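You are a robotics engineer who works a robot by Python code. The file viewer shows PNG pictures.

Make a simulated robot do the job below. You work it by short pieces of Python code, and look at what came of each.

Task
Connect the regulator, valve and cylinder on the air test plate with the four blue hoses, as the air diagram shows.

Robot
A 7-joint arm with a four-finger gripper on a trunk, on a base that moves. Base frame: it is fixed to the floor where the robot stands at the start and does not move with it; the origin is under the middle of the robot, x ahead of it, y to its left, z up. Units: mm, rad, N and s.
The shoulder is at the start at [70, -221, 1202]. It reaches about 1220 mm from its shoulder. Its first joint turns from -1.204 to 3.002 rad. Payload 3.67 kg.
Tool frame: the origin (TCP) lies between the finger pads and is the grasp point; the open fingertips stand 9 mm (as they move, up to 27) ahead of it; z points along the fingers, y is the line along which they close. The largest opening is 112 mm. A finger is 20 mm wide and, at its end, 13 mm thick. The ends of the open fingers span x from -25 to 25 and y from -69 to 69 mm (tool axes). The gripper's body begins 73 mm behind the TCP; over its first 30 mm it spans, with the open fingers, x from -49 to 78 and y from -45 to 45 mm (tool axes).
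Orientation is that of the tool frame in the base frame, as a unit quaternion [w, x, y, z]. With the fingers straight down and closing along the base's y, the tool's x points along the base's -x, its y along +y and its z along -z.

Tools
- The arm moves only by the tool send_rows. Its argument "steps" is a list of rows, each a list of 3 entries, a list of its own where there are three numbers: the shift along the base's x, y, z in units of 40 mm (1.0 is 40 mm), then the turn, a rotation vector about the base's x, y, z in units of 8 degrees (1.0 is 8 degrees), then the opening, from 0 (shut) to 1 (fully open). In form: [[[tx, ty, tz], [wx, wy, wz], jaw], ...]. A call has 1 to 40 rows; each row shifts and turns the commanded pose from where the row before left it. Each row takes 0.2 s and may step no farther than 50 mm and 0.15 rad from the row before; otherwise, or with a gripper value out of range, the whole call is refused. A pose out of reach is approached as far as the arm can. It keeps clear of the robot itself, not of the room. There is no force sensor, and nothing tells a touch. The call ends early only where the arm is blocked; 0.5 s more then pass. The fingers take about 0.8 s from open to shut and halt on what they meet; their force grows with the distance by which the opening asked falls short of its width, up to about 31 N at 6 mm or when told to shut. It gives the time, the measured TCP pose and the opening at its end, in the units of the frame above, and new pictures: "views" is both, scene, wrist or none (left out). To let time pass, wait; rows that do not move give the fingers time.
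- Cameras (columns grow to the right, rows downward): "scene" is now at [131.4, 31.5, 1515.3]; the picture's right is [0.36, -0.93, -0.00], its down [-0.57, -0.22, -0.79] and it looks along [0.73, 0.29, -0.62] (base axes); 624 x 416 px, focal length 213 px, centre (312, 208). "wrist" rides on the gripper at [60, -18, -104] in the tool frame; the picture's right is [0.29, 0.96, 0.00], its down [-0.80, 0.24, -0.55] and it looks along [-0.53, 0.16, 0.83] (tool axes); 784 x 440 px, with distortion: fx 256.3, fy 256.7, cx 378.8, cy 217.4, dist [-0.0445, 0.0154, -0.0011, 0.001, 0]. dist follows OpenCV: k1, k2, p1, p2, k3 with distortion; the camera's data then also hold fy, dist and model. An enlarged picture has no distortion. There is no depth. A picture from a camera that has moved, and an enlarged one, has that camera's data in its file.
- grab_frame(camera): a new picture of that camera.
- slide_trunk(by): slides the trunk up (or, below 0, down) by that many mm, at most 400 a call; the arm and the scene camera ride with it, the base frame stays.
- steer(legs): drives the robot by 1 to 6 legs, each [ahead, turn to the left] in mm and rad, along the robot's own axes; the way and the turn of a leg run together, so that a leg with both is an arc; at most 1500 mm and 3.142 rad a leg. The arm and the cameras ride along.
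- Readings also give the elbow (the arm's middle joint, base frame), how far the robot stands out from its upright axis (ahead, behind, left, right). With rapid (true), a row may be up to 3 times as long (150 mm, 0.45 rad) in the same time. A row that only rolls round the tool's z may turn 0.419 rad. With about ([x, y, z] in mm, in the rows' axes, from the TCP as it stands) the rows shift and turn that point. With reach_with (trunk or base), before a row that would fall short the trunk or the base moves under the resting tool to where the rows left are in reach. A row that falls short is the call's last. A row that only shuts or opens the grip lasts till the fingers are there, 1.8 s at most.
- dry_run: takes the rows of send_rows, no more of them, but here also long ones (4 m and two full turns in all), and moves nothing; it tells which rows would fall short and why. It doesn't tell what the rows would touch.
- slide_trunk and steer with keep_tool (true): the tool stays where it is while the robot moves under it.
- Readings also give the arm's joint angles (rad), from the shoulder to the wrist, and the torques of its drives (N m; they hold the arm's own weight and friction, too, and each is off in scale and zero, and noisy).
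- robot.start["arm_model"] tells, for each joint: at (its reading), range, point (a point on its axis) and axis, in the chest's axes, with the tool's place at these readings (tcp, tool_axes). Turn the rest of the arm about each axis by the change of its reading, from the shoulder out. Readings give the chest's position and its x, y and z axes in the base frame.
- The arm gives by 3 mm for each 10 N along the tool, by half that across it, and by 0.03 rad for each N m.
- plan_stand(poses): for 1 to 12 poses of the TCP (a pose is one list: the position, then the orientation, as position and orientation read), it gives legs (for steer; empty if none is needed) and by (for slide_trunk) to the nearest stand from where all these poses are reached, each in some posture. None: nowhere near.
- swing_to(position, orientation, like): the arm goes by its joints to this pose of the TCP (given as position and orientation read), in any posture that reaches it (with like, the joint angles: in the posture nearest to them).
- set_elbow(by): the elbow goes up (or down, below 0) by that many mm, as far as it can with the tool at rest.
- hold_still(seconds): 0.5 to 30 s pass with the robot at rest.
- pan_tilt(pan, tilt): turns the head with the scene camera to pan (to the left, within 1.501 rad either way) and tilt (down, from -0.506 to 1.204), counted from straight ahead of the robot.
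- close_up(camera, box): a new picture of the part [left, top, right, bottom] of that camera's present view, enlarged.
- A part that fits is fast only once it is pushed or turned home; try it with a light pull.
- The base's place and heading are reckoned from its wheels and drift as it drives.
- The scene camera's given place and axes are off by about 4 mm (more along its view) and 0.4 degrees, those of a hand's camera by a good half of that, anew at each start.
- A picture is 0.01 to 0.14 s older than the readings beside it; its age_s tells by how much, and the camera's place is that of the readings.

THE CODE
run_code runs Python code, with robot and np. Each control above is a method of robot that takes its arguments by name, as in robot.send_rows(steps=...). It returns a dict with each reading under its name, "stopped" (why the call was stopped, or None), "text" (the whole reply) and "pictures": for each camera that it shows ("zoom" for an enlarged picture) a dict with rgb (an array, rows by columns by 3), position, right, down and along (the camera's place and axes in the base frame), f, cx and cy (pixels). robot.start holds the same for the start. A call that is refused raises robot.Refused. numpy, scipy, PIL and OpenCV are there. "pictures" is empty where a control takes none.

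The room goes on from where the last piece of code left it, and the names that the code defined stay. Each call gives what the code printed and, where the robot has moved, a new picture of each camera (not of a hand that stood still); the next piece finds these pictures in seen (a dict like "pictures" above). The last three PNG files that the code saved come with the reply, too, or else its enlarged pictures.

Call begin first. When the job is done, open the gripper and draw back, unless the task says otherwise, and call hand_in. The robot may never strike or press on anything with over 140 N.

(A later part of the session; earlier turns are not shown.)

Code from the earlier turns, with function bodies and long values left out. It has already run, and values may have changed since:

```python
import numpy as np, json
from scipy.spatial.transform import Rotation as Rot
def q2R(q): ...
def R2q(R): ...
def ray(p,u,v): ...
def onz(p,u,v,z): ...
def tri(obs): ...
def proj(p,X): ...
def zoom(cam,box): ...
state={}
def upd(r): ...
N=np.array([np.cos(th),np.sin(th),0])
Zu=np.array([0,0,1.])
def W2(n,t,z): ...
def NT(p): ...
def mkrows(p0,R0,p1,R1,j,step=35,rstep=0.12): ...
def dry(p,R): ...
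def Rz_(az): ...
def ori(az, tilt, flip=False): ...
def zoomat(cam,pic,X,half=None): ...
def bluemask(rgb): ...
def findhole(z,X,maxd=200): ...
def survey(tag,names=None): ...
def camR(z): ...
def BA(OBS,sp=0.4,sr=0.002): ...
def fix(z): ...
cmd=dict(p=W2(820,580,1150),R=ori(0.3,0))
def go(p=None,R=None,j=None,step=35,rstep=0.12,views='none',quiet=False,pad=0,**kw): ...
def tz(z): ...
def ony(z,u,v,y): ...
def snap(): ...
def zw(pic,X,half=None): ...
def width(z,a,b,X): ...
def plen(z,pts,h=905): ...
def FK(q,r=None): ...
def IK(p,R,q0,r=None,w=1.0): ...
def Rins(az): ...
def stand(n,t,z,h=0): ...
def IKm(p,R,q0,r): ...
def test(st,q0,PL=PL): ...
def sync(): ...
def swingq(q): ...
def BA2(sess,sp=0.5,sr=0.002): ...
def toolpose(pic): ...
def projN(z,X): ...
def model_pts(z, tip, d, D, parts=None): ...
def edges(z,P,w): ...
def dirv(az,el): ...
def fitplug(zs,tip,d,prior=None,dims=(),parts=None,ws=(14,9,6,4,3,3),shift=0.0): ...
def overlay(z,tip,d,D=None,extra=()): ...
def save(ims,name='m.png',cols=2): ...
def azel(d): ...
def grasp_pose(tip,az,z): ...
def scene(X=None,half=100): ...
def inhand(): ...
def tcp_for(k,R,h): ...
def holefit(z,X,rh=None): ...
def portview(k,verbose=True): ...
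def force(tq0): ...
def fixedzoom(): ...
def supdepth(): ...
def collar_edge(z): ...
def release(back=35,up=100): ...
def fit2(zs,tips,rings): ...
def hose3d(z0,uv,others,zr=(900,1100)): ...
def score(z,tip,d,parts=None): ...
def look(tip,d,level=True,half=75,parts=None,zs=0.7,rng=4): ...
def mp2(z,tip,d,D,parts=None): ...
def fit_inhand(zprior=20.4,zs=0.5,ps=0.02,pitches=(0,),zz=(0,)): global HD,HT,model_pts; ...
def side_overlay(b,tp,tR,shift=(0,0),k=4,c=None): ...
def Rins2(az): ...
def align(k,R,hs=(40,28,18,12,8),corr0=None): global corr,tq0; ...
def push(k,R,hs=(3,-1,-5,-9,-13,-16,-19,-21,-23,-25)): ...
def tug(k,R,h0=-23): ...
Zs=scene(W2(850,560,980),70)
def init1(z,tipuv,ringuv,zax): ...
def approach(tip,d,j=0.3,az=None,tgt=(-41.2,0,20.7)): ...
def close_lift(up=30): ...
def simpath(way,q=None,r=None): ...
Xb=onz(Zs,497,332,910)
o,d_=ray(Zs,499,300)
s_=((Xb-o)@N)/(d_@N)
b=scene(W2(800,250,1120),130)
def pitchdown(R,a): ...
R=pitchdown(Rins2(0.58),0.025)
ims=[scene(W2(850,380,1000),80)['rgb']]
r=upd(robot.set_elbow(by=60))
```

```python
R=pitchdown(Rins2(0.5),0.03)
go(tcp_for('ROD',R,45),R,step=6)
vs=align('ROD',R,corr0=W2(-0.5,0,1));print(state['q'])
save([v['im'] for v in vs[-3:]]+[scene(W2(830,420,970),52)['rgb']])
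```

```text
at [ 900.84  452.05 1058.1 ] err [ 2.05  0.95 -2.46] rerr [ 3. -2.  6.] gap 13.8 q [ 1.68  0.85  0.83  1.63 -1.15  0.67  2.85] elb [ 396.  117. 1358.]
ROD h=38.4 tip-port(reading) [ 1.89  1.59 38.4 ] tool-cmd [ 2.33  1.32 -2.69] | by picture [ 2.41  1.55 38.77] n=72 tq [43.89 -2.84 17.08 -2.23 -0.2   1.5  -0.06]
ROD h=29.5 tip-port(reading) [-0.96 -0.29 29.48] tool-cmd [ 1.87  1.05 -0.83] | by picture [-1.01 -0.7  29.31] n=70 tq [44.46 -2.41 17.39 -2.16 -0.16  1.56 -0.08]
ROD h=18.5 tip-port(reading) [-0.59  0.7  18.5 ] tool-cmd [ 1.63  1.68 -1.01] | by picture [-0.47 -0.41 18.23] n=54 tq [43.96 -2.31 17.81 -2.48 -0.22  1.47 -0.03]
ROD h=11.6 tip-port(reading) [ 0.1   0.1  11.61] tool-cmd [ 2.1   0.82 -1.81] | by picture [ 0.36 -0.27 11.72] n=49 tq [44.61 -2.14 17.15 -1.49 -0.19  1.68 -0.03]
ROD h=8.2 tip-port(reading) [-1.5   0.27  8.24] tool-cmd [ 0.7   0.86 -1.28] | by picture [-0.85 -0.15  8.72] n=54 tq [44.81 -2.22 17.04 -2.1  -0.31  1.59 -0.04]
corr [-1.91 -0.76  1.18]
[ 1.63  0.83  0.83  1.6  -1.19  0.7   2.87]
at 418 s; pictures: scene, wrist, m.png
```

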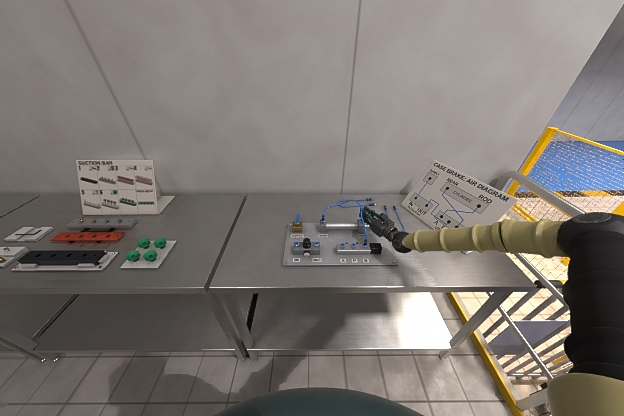

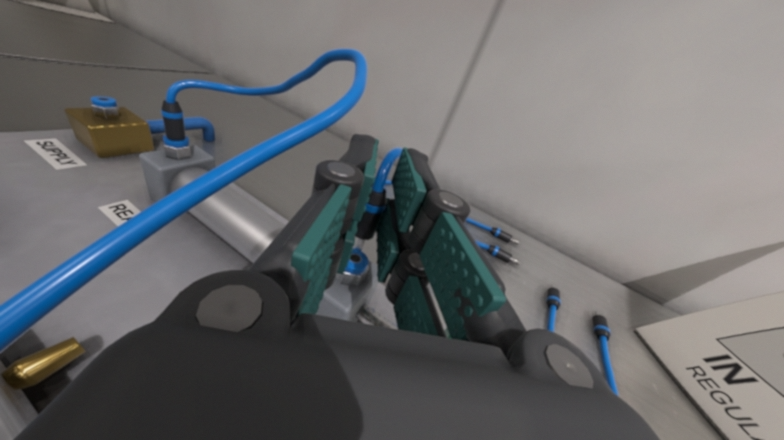

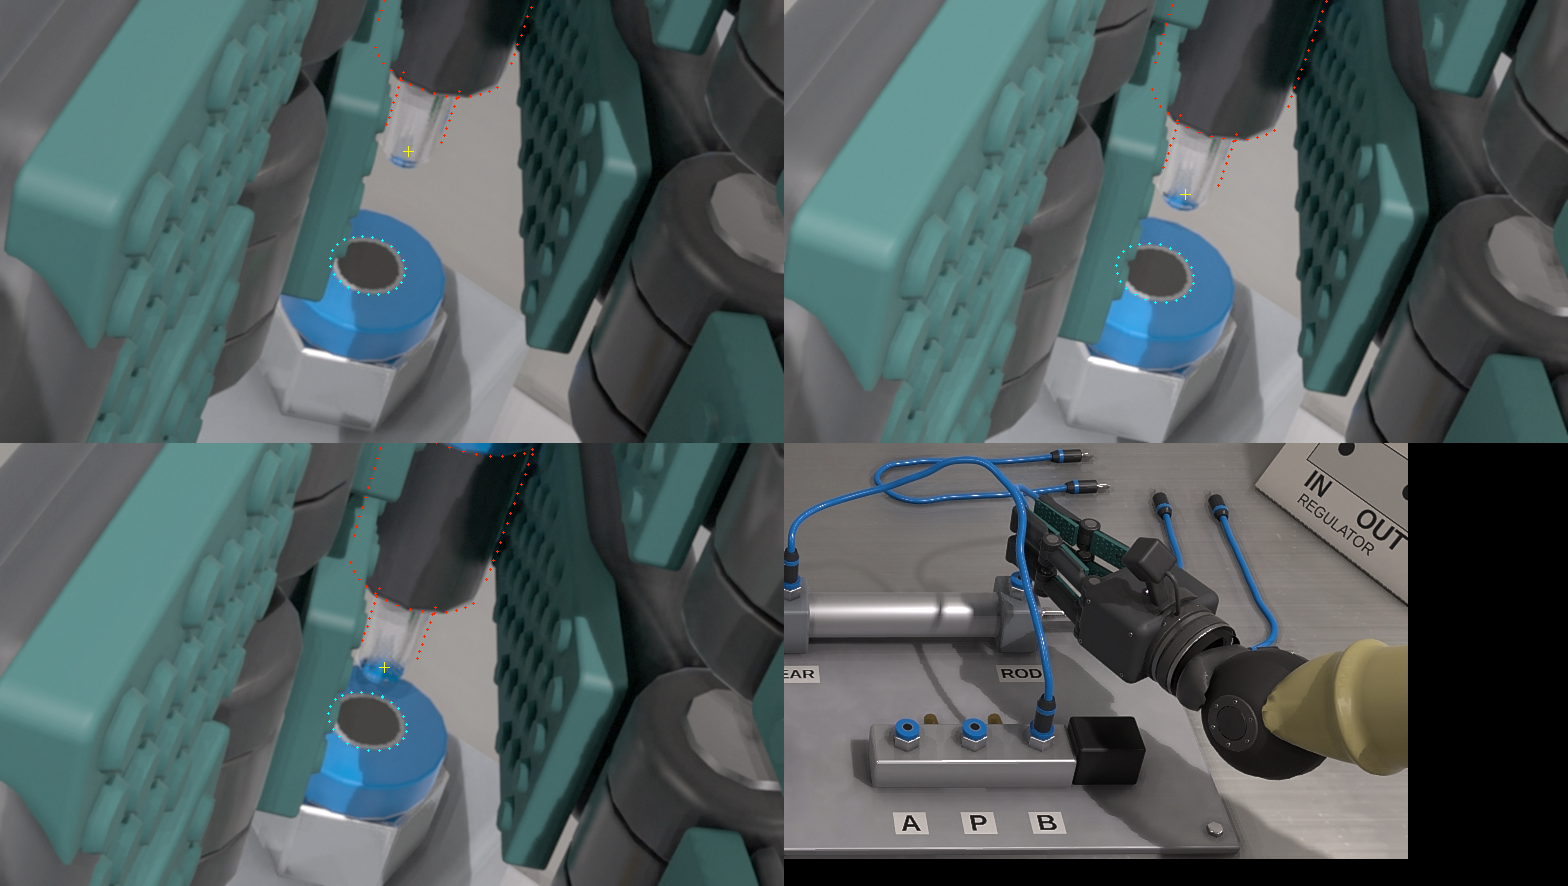

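```python
vs=push('ROD',R);save([v['im'] for v in (vs[1],vs[-2],vs[-1])]+[scene(W2(830,420,970),52)['rgb']])
```

```text
3 tip-port [1.11 0.43 3.56] F [-0.06 -0.7  -0.53]
-1 tip-port [ 1.07  0.04 -0.76] F [-0.93 -0.66  0.09]
-5 tip-port [ 0.53  0.43 -3.09] F [-1.35 -1.11 -2.72]
-9 tip-port [-0.23  0.29 -7.  ] F [ 1.1  -0.5  -4.04]
-13 tip-port [-0.75  0.56 -8.39] F [-0.7  -0.56 -9.12]
-16 tip-port [-0.83 -1.47 -8.73] F [ -1.16   0.2  -12.33]
-19 tip-port [ -0.29   0.13 -11.64] F [ -0.04   1.   -11.29]
-21 tip-port [ -1.42   0.24 -12.85] F [ -0.3    0.97 -14.3 ]
-23 tip-port [ -0.5   -0.26 -12.69] F [  0.99   1.45 -18.83]
-25 tip-port [ -1.3   -1.34 -14.03] F [  3.54   0.96 -22.34]
at 429 s; pictures: scene, wrist, m.png
```

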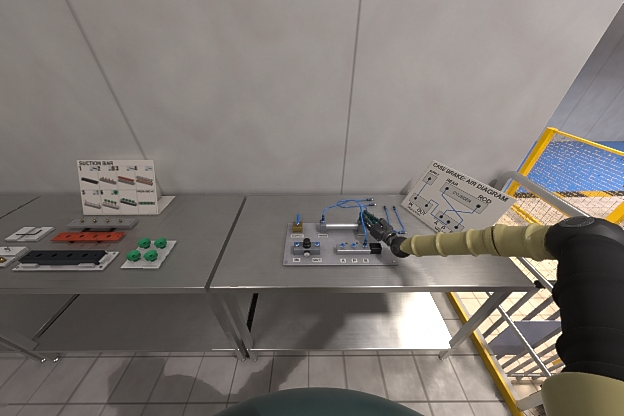

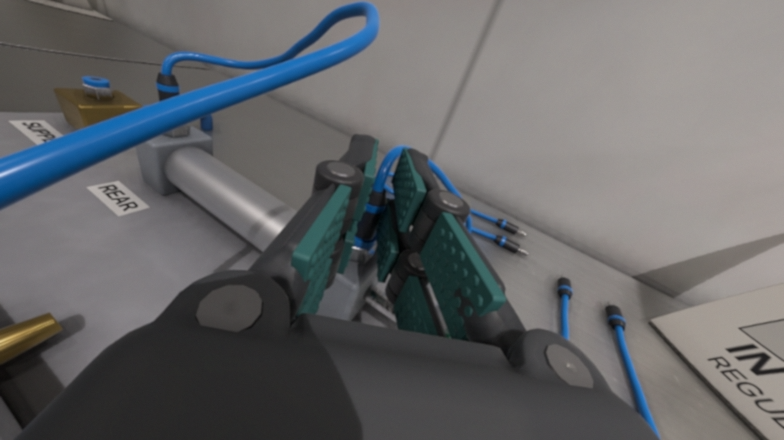

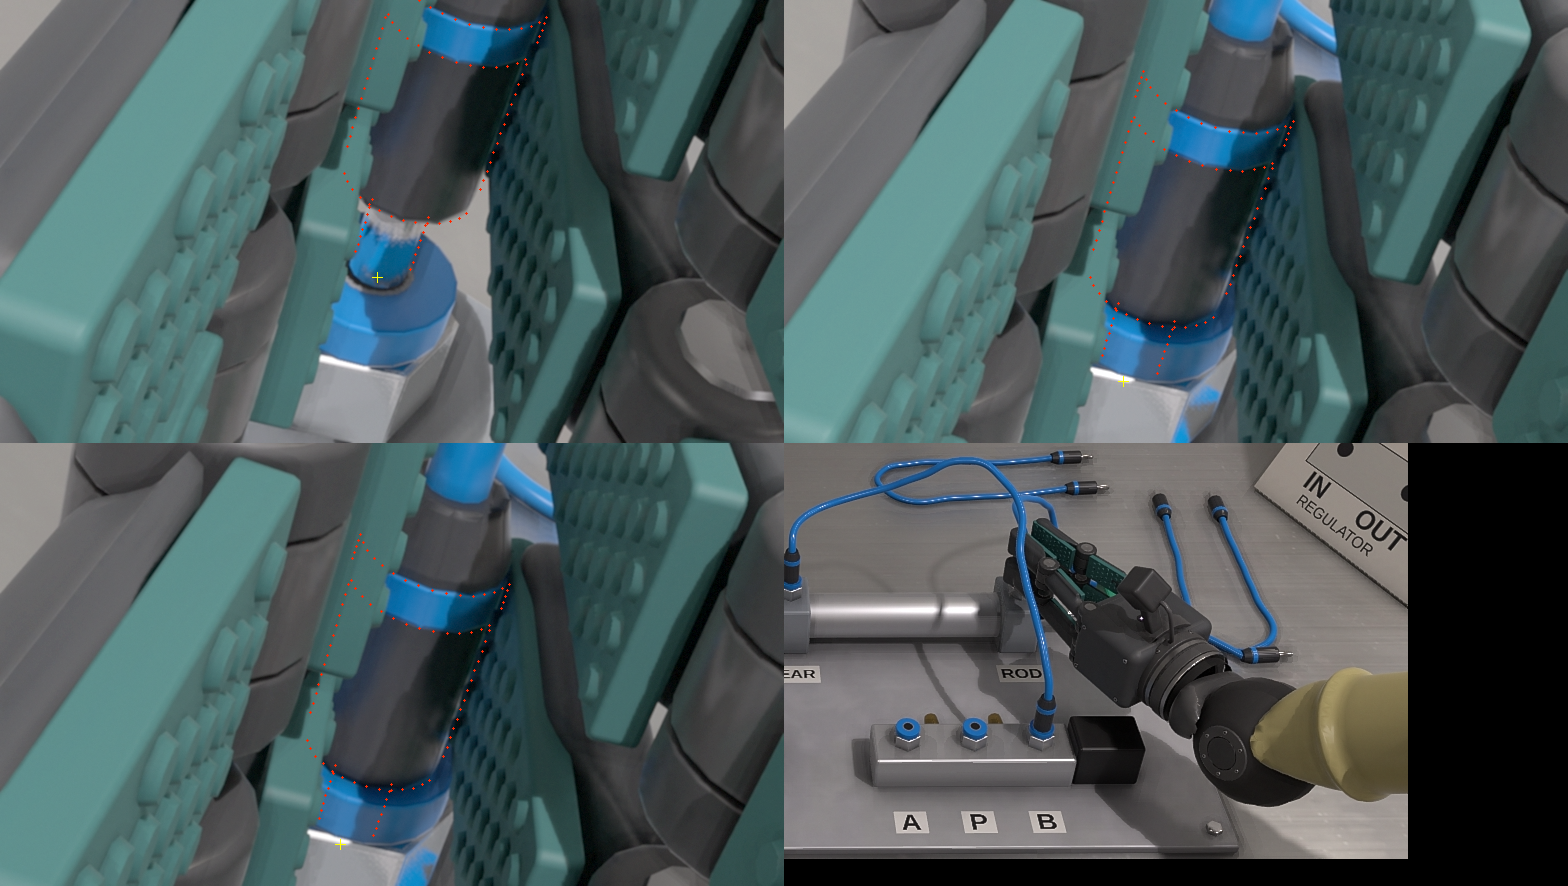

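```python
ims=tug('ROD',R,-25)
z=release(back=45,up=0);ims.append(z['rgb'])
go(cmd['p']+W2(-25,-30,100),Rins2(0.3),step=10)
go(W2(860,260,1100),ori(-2.4,-0.3),j=0.8,step=20,rstep=0.08)
ims.append(scene(W2(880,380,970),70)['rgb']);save(ims)
```

```text
pull -14.5 [ 1.59 -0.45 -4.05] 1001.6
pull -12.5 [-0.33 -1.69  1.36] 1001.8
pull -11.5 [ 0.11 -0.57  4.98] 1002.0
seat -25 [  4.1    1.69 -21.31] 1001.3
seat -15 [-2.32  0.54 -3.47] 1001.7
at [ 857.34  431.36 1006.6 ] err [-0.08  2.59 -0.66] rerr [5. 1. 3.] gap 24.0 q [ 1.62  0.89  0.79  1.67 -1.22  0.74  2.86] elb [ 382.  103. 1339.]
at [ 835.16  399.99 1105.2 ] err [ 2.74  1.22 -2.06] rerr [-0.  2.  7.] gap 24.0 q [ 1.78  1.    0.78  1.87 -0.85  0.79  2.52] elb [ 338.   67. 1389.]
at [ 860.35  262.64 1098.3 ] err [ 0.35  2.64 -1.7 ] rerr [ 1. -1.  2.] gap 89.8 q [ 2.18  0.64  0.31  1.37 -0.52 -0.73  2.36] elb [ 403.  190. 1562.]
at 448 s; pictures: scene, wrist, m.png
```

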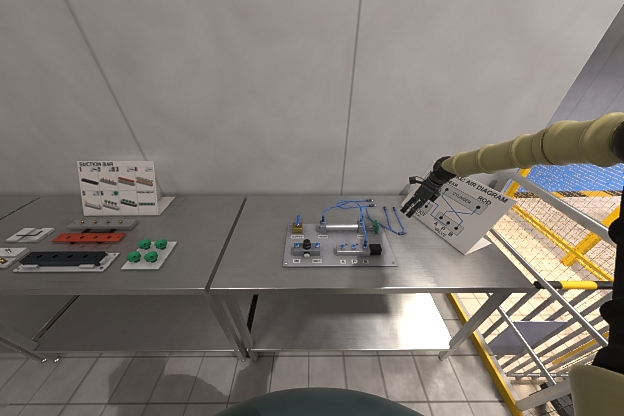

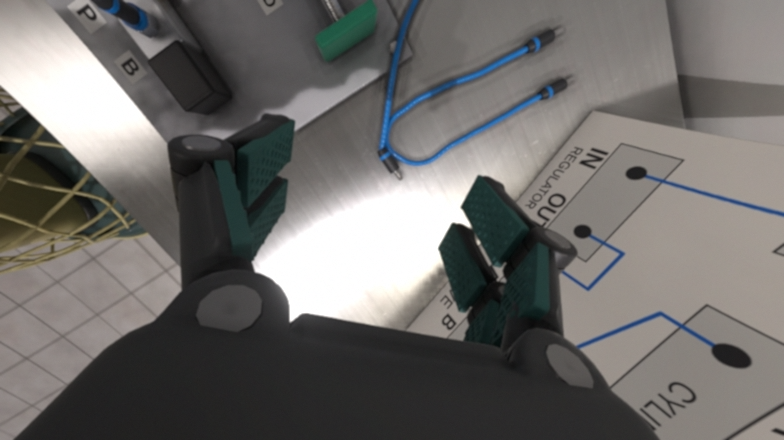

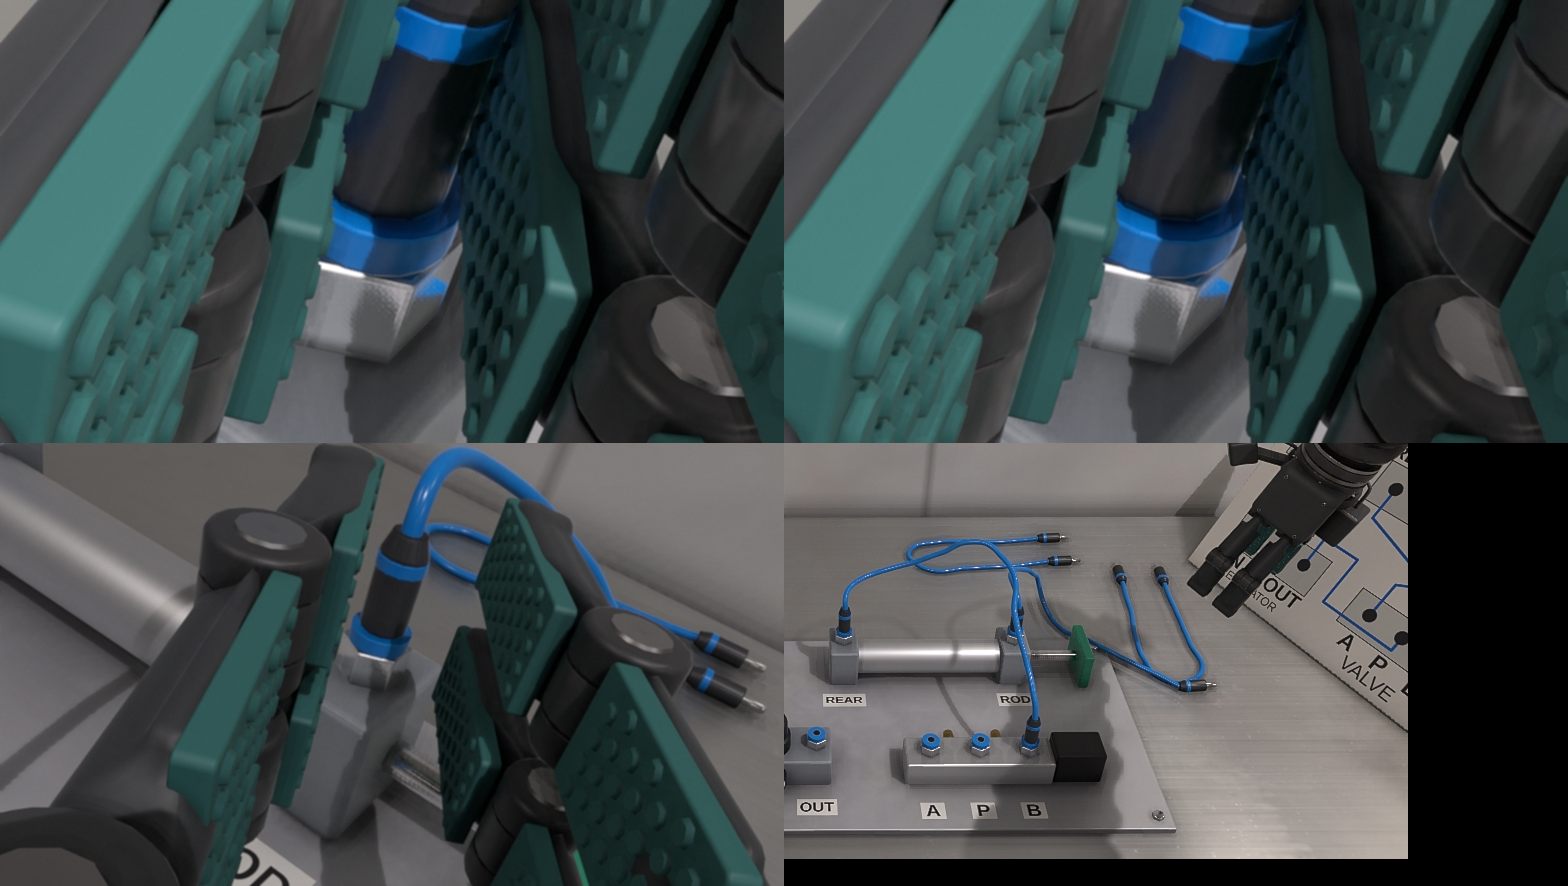

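```python
go(W2(780,380,1280),ori(-2.4,0),step=25)
p=W2(780,380,1280);R=ori(-2.4,0)
q,e,m=IKm(p,R,np.array([2.15,0.75,0.9,1.6,2.0,1.3,0]),state['r']);print(q,e,m);q0=state['q'].copy()
for s in np.linspace(0,1,6):
    pp,RR,P=FK(q0*(1-s)+q*s);print(NT(pp).round(),NT(P[3]).round())
for s in (0.33,0.66,1.0): swingq(q0*(1-s)+q*s)
go(W2(870,240,1030),ori(-2.2,0),step=25)
pic=snap();Xg=W2(885,255,909);Hs=[zw(pic,Xg,130)]
go(W2(870,240,1010),ori(-1.5,0),step=25);pic=snap();Hs.append(zw(pic,Xg,130))
save([z['rgb'] for z in Hs])
```

```text
at [ 779.64  381.6  1278.8 ] err [-0.36  1.6  -1.2 ] rerr [ 4.  2. -4.] gap 89.8 q [ 2.5   0.38  0.22  1.55 -0.51 -1.04  2.62] elb [ 359.  307. 1717.]
[ 2.21  0.78  0.9   1.56  2.01  1.41 -0.16] 8.944908004348966e-05 0.5999418396710146
[ 781.  381. 1278.] [ 359.  305. 1717.]
[ 878.  505. 1314.] [ 369.  271. 1688.]
[ 963.  503. 1382.] [ 375.  238. 1658.]
[ 985.  420. 1379.] [ 376.  207. 1627.]
[ 916.  364. 1313.] [ 372.  176. 1595.]
[ 780.  380. 1280.] [ 364.  146. 1564.]
sw None [ 938.47  517.68 1362.4 ] [ 2.4   0.51  0.44  1.54  0.33 -0.24  1.7 ]
sw None [ 973.87  396.04 1362.2 ] [2.31 0.64 0.66 1.55 1.17 0.56 0.78]
sw None [ 777.41  378.58 1278.9 ] [ 2.22  0.78  0.89  1.56  2.02  1.4  -0.16]
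at [ 870.42  240.22 1029.4 ] err [ 0.42  0.22 -0.6 ] rerr [ 1.  3. -2.] gap 89.8 q [ 1.81  0.75  0.88  1.16  1.97  1.18 -0.68] elb [ 428.  158. 1422.]
at [ 871.64  239.76 1008.6 ] err [ 1.64 -0.24 -1.4 ] rerr [-2.  1. -0.] gap 89.8 q [ 1.76  0.76  0.94  1.15  1.92  1.18 -1.37] elb [ 430.  159. 1404.]
at 463 s; pictures: scene, wrist, m.png
```

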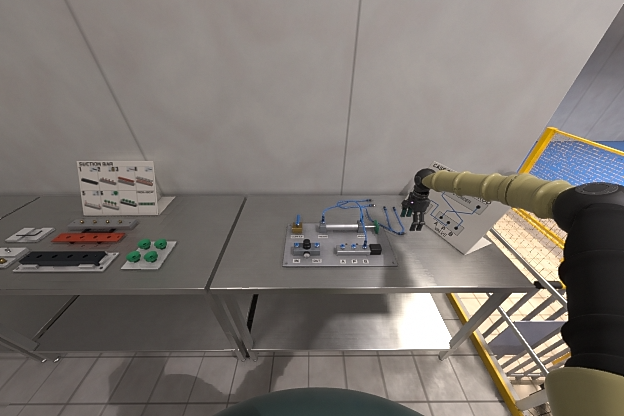

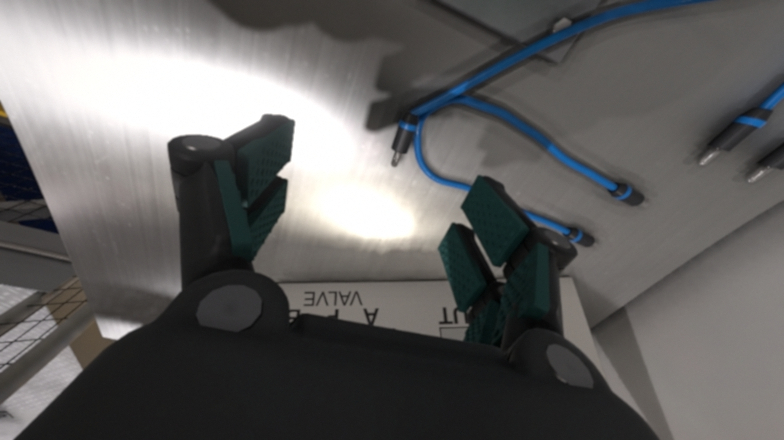

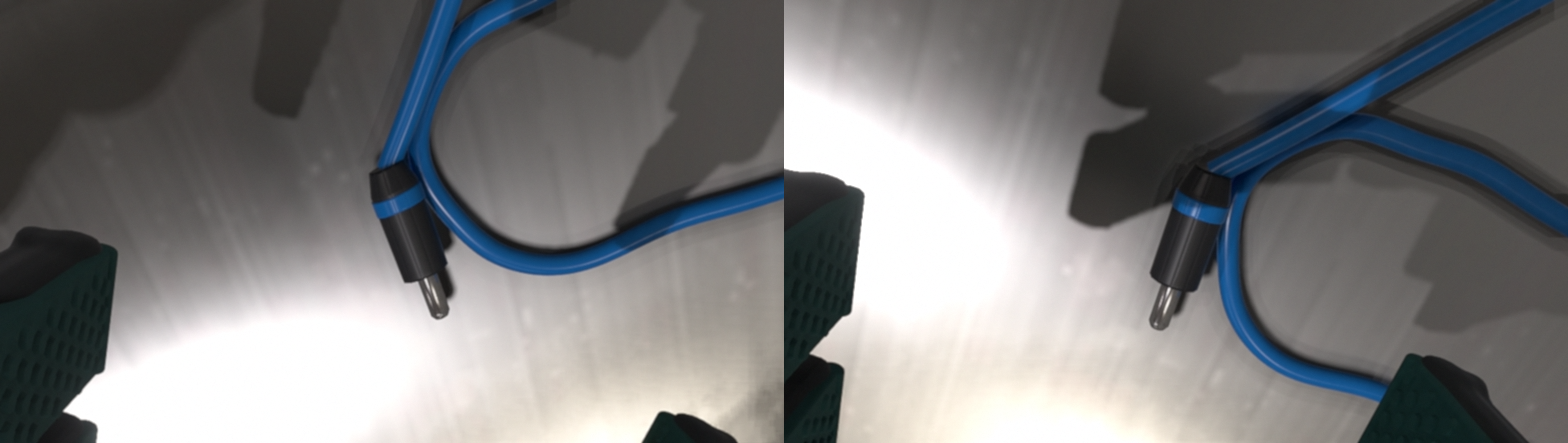

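```python
for uv in [(424,150),(432,200),(470,248),(520,263),(570,260),(620,243),(680,215),(740,197),(780,188)]:print(uv,NT(onz(Hs[0],*uv,905.2)))
tip,d=fit2(Hs,[(440,314),(375,324)],[(399,201),(417,208)])
f=fix(pic);print([NT(onz(f,*uv,902)) for uv in[(287,283),(450,281),(573,279)]])
```

```text
(424, 150) [899.04 269.61 905.2 ]
(432, 200) [897.47 257.   905.2 ]
(470, 248) [904.05 241.16 905.2 ]
(520, 263) [916.6  232.32 905.2 ]
(570, 260) [930.4  228.33 905.2 ]
(620, 243) [944.74 228.23 905.2 ]
(680, 215) [961.73 230.14 905.2 ]
(740, 197) [977.87 229.36 905.2 ]
(780, 188) [988.38 228.06 905.2 ]
[0.72, 0.72] [0.54, 0.54]
tip [891.04 227.84 910.66] [-1.51 -0.02] ring z 911.2468897999826
[array([829.84,  44.42, 902.  ]), array([1008.91,  116.1 ,  902.  ]), array([1145.7 ,  169.27,  902.  ])]
at 463 s; pictures: m.png
```

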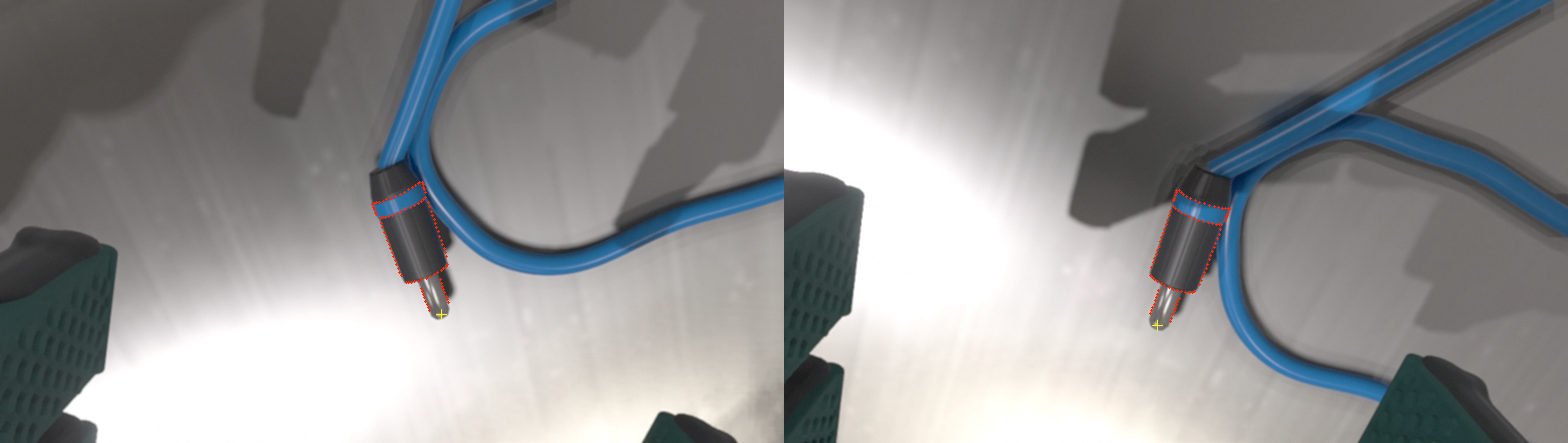

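```python
R=ori(np.pi,0)
go(W2(960,229,1000),R,j=0.22,step=20);go(W2(960,229,940),step=10)
pic=snap();tp,tR=toolpose(pic);print(NT(tp-cmd['p']));a=zoom('wrist',[260,110,500,290])
off=cmd['p']-tp;go(W2(960,229,929.7)+off*np.array([0.5,0.5,1]),step=4)
go(j=0.03,pad=3);go(cmd['p']+W2(0,0,3),step=4,quiet=True);go(cmd['p']+W2(35,-28,0),step=5)
pic=snap();save([a['rgb'],scene(W2(930,280,930),52)['rgb']])
```

```text
at [960.61 229.45 999.1 ] err [ 0.61  0.45 -0.9 ] rerr [ 4.  4. -5.] gap 24.6 q [1.64 0.53 0.89 0.67 2.14 1.24 0.02] elb [ 498.  254. 1363.]
at [960.54 227.8  939.2 ] err [ 0.54 -1.2  -0.8 ] rerr [ 4.  4. -3.] gap 24.6 q [ 1.54  0.5   0.91  0.58  2.15  1.2  -0.02] elb [ 505.  266. 1318.]
[ 0.38 -1.37  0.38]
at [959.78 227.54 928.1 ] err [-0.04 -2.14 -1.22] rerr [ 4.  4. -3.] gap 24.6 q [ 1.53  0.49  0.91  0.57  2.15  1.2  -0.02] elb [ 508.  270. 1311.]
at [960.55 229.24 929.2 ] err [ 0.74 -0.45 -0.12] rerr [ 2.  4. -3.] gap 5.2 q [ 1.53  0.49  0.91  0.57  2.15  1.2  -0.02] elb [ 506.  272. 1308.]
at [979.79 212.81 933.2 ] err [-15.02  11.12   0.88] rerr [ 2.  4. -1.] gap 5.2 q [ 1.42  0.33  0.85  0.15  2.32  1.32 -0.23] elb [ 529.  350. 1249.]
at 475 s; pictures: scene, wrist, m.png
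```

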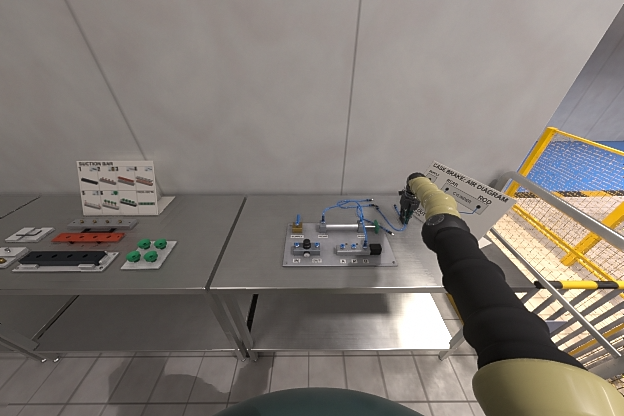

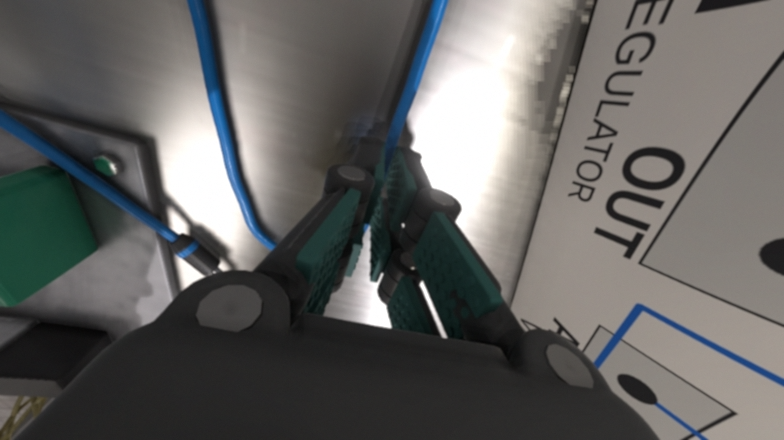

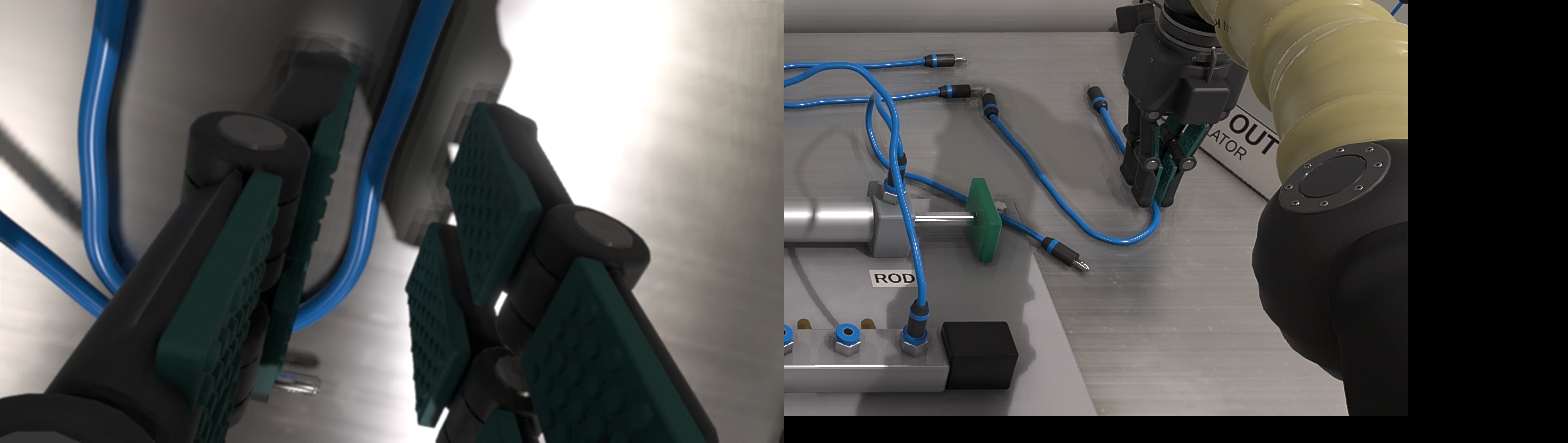

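```python
print(state['r']['text'][:300]);sync()
go(W2(960,215,1000),ori(np.pi,0),step=8);go(W2(950,230,1150),step=10);a=scene(W2(960,280,1020),90)
go(W2(930,230,1290),step=10);b=scene(W2(930,280,1080),110)
go(W2(720,220,1300),ori(-np.pi/2,0),step=8,rstep=0.06);robot.hold_still(seconds=3);c=scene(W2(720,220,1080),120)
save([a['rgb'],b['rgb'],c['rgb']])
```

```text
t: 474.4
position: [1002.9, 9.1, 932.8]
orientation: [-0.001, 0.995, -0.103, -0.002]
finger_gap: 5.2
joint angles: [1.417, 0.333, 0.853, 0.152, 2.316, 1.325, -0.227]
joint torques: [58.74, 3.07, 2.01, -11.46, 0.17, 0.03, -0.01]
elbow: [583.9, 234.4, 1250.5]
trunk travel left (down, up): [-799.0, 41.
at [962.17 214.05 999.6 ] err [ 2.17 -0.95 -0.4 ] rerr [-1. -6. -3.] gap 5.2 q [ 1.65  0.53  0.84  0.65  2.19  1.23 -0.02] elb [ 499.  254. 1361.]
at [ 951.16  228.71 1148.7 ] err [ 1.16 -1.29 -1.3 ] rerr [-1. -6. -3.] gap 5.2 q [1.86 0.58 0.84 0.8  2.15 1.35 0.07] elb [ 474.  230. 1453.]
at [ 932.07  229.14 1288.4 ] err [ 2.07 -0.86 -1.6 ] rerr [-1. -6. -3.] gap 5.2 q [2.02 0.59 0.85 0.83 2.14 1.5  0.08] elb [ 449.  227. 1521.]
at [ 720.46  218.74 1301.6 ] err [ 0.46 -1.26  1.6 ] rerr [ 3.  0. -5.] gap 5.2 q [ 2.28  1.04  0.92  1.58  1.9   1.55 -1.15] elb [ 265.   60. 1519.]
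at 495 s; pictures: scene, wrist, m.png
```

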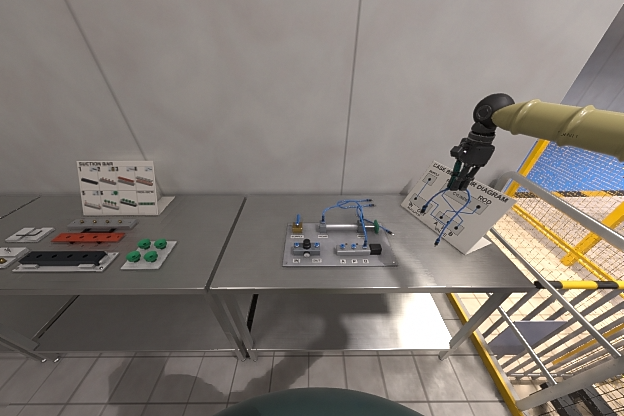

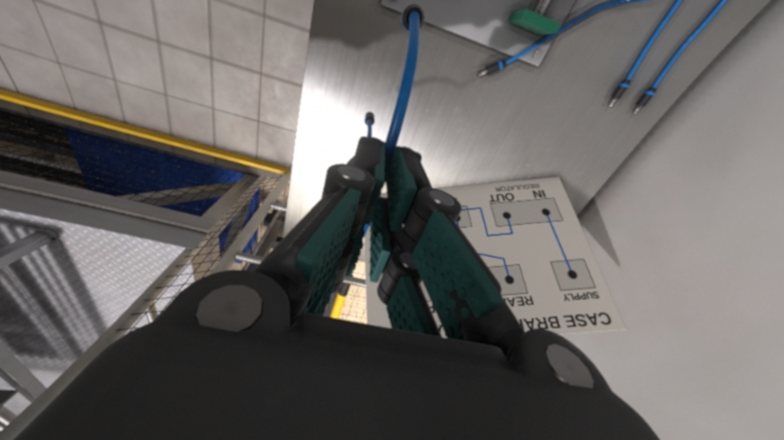

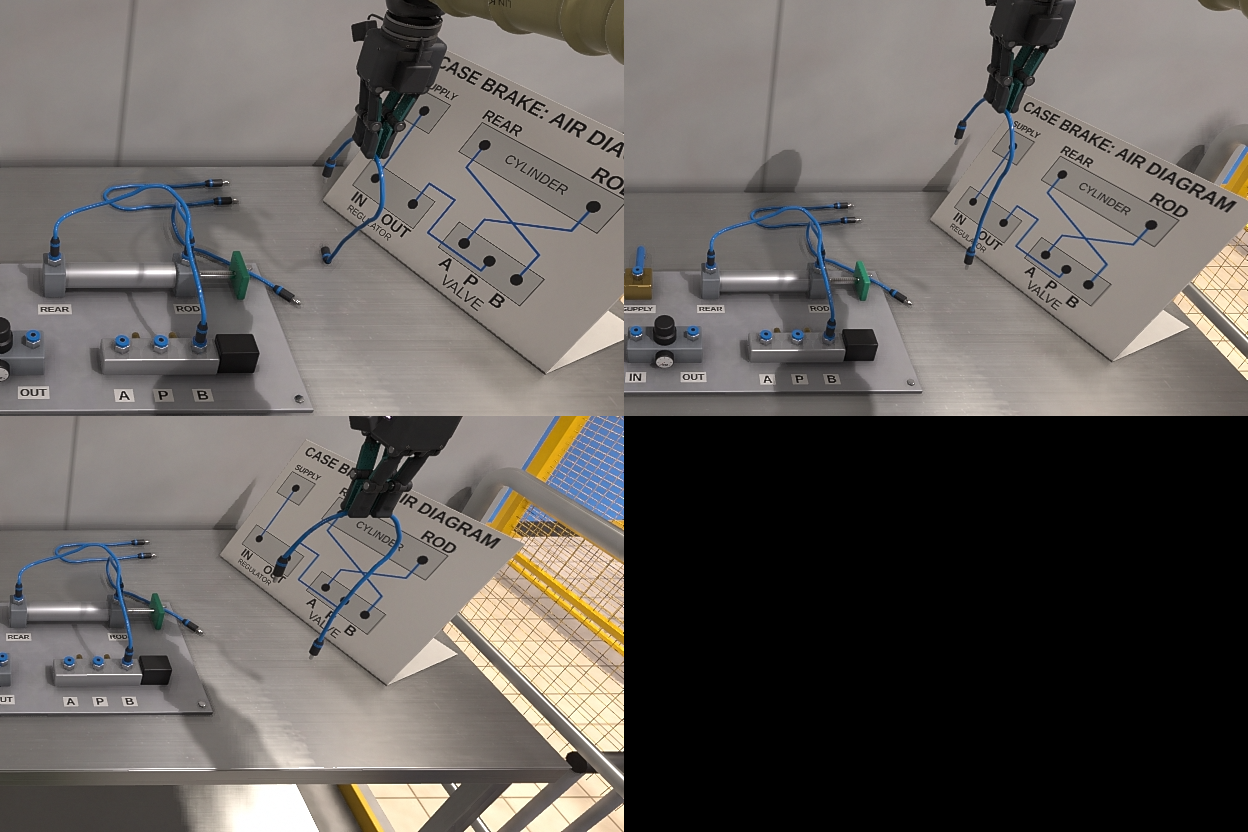

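```python
go(W2(735,250,1230),step=8);go(W2(735,215,1120),step=7);a=scene(W2(720,220,1000),90)
go(W2(735,170,1020),step=6);b=scene(W2(720,220,1000),90)
go(W2(735,125,950),step=5);go(W2(735,105,933),step=4);c=scene(W2(720,220,950),70)
save([a['rgb'],b['rgb'],c['rgb']])
```

```text
at [ 736.8  248.7 1230.1] err [ 1.8 -1.3  0.1] rerr [ 1.  2. -8.] gap 5.2 q [ 2.19  1.01  0.9   1.61  1.88  1.44 -1.1 ] elb [ 291.   66. 1506.]
at [ 736.93  213.18 1118.2 ] err [ 1.93 -1.82 -1.8 ] rerr [ 1.  2. -8.] gap 5.2 q [ 2.07  1.04  0.84  1.59  1.82  1.29 -1.15] elb [ 297.   59. 1464.]
at [ 736.81  167.6  1018.3 ] err [ 1.81 -2.4  -1.7 ] rerr [ 1.  2. -8.] gap 5.2 q [ 1.94  1.05  0.81  1.51  1.8   1.15 -1.23] elb [ 307.   57. 1429.]
at [736.86 124.61 950.5 ] err [ 1.86 -0.39  0.5 ] rerr [ 0.  0. -5.] gap 5.2 q [ 1.83  1.04  0.8   1.41  1.81  1.06 -1.32] elb [ 318.   59. 1397.]
at [736.29 104.27 933.2 ] err [ 1.29 -0.73  0.2 ] rerr [ 3.  0. -8.] gap 5.2 q [ 1.8   1.04  0.8   1.36  1.83  1.04 -1.37] elb [ 313.   53. 1388.]
at 516 s; pictures: scene, wrist, m.png
```

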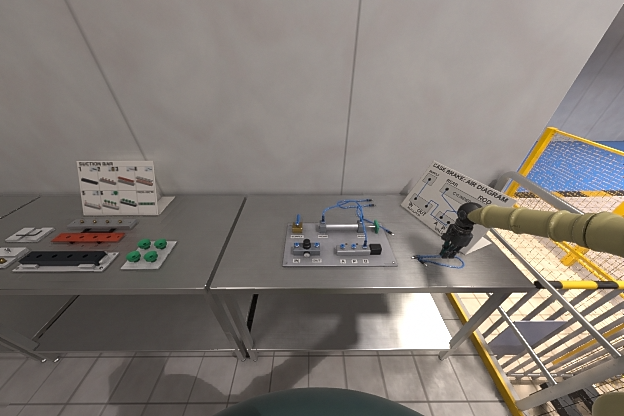

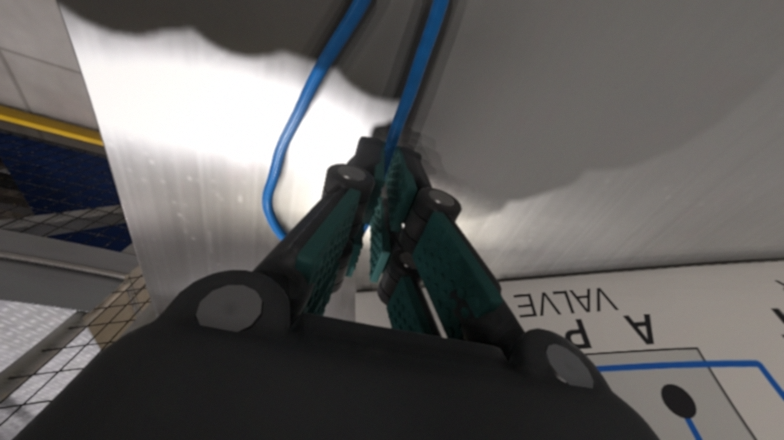

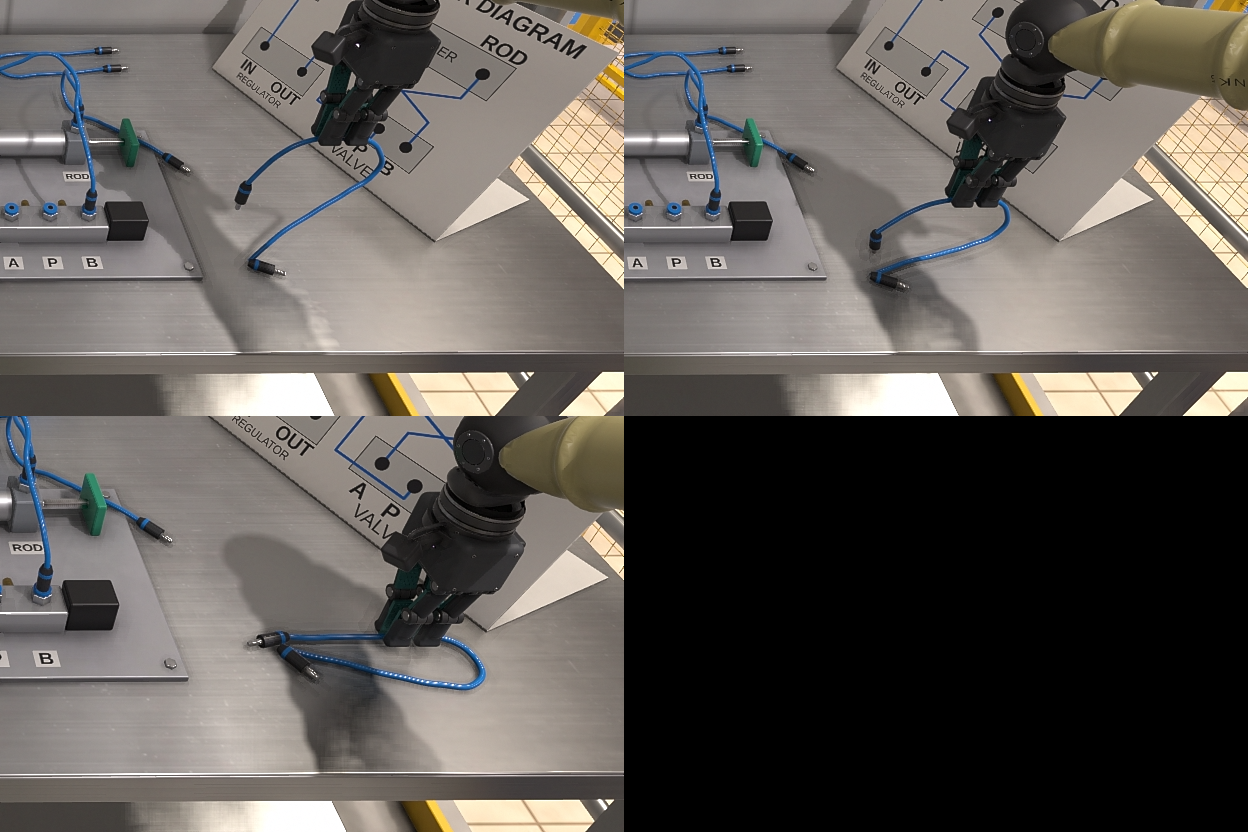

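```python
go(W2(735,150,960),step=5);go(W2(700,170,960),ori(-np.pi/2+0.1,0),step=5,rstep=0.05);a=scene(W2(720,220,950),70)
go(W2(715,160,933),step=4);go(W2(750,140,932),ori(-np.pi/2-0.15,0),step=4,rstep=0.03);b=scene(W2(720,220,950),70)
save([a['rgb'],b['rgb']])
```

```text
at [735.91 149.33 960.2 ] err [ 0.91 -0.67  0.2 ] rerr [ 3.  0. -5.] gap 5.2 q [ 1.85  1.03  0.8   1.46  1.8   1.07 -1.27] elb [ 320.   59. 1406.]
at [701.97 169.14 959.3 ] err [ 1.97 -0.86 -0.7 ] rerr [ 3.  0. -5.] gap 5.2 q [ 1.89  1.09  0.79  1.58  1.73  1.07 -1.28] elb [ 296.   45. 1406.]
at [717.26 158.94 932.5 ] err [ 2.26 -1.06 -0.5 ] rerr [ 3.  0. -5.] gap 5.2 q [ 1.83  1.05  0.79  1.51  1.76  1.03 -1.32] elb [ 313.   54. 1396.]
at [750.2  139.54 932.4 ] err [ 0.2  -0.46  0.4 ] rerr [ 3.  0. -0.] gap 5.2 q [ 1.79  1.    0.81  1.38  1.84  1.04 -1.17] elb [ 336.   68. 1392.]
at 526 s; pictures: scene, wrist, m.png
```

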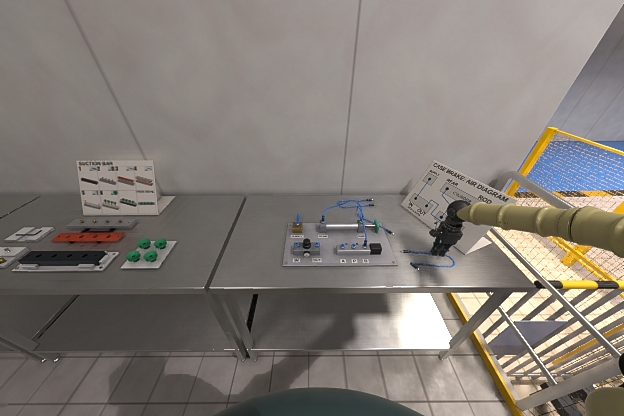

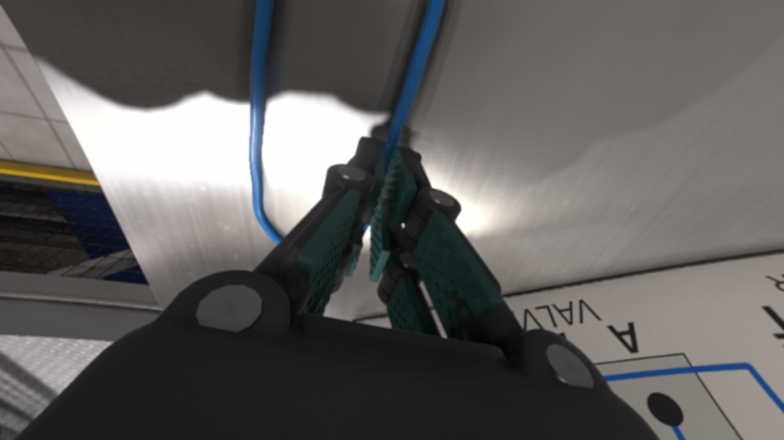

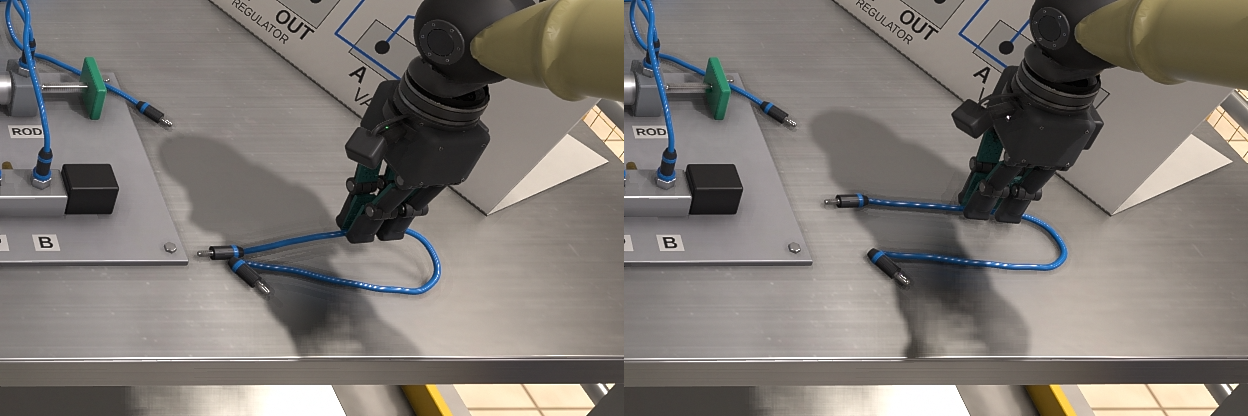

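```python
go(j=0.2,pad=3);go(cmd['p']+60*Zu,step=8)
go(W2(860,280,1030),ori(-2.2,0),j=0.8,step=20)
pic=snap();Xg=W2(895,300,909);Hs=[zw(pic,Xg,110)]
go(W2(870,270,1000),ori(-1.4,0),step=20);pic=snap();Hs.append(zw(pic,Xg,110))
save([z['rgb'] for z in Hs]+[scene(W2(830,280,930),70)['rgb']])
```

```text
at [749.08 140.53 931.4 ] err [-0.92  0.53 -0.6 ] rerr [ 6. -3. -2.] gap 21.9 q [ 1.8   1.    0.81  1.38  1.83  1.03 -1.17] elb [ 336.   69. 1392.]
at [750.71 140.05 993.2 ] err [0.71 0.05 1.2 ] rerr [ 6. -6. -2.] gap 21.9 q [ 1.89  1.03  0.81  1.42  1.83  1.12 -1.16] elb [ 317.   63. 1415.]
at [ 859.93  278.89 1031.  ] err [-0.07 -1.11  1.  ] rerr [ 4. -2. -0.] gap 89.1 q [ 1.85  0.74  0.85  1.25  1.96  1.15 -0.6 ] elb [ 429.  163. 1436.]
at [870.51 270.78 998.6 ] err [ 0.51  0.78 -1.4 ] rerr [ 4. -1.  6.] gap 89.1 q [ 1.76  0.74  0.94  1.19  1.92  1.16 -1.43] elb [ 436.  164. 1403.]
at 535 s; pictures: scene, wrist, m.png
```

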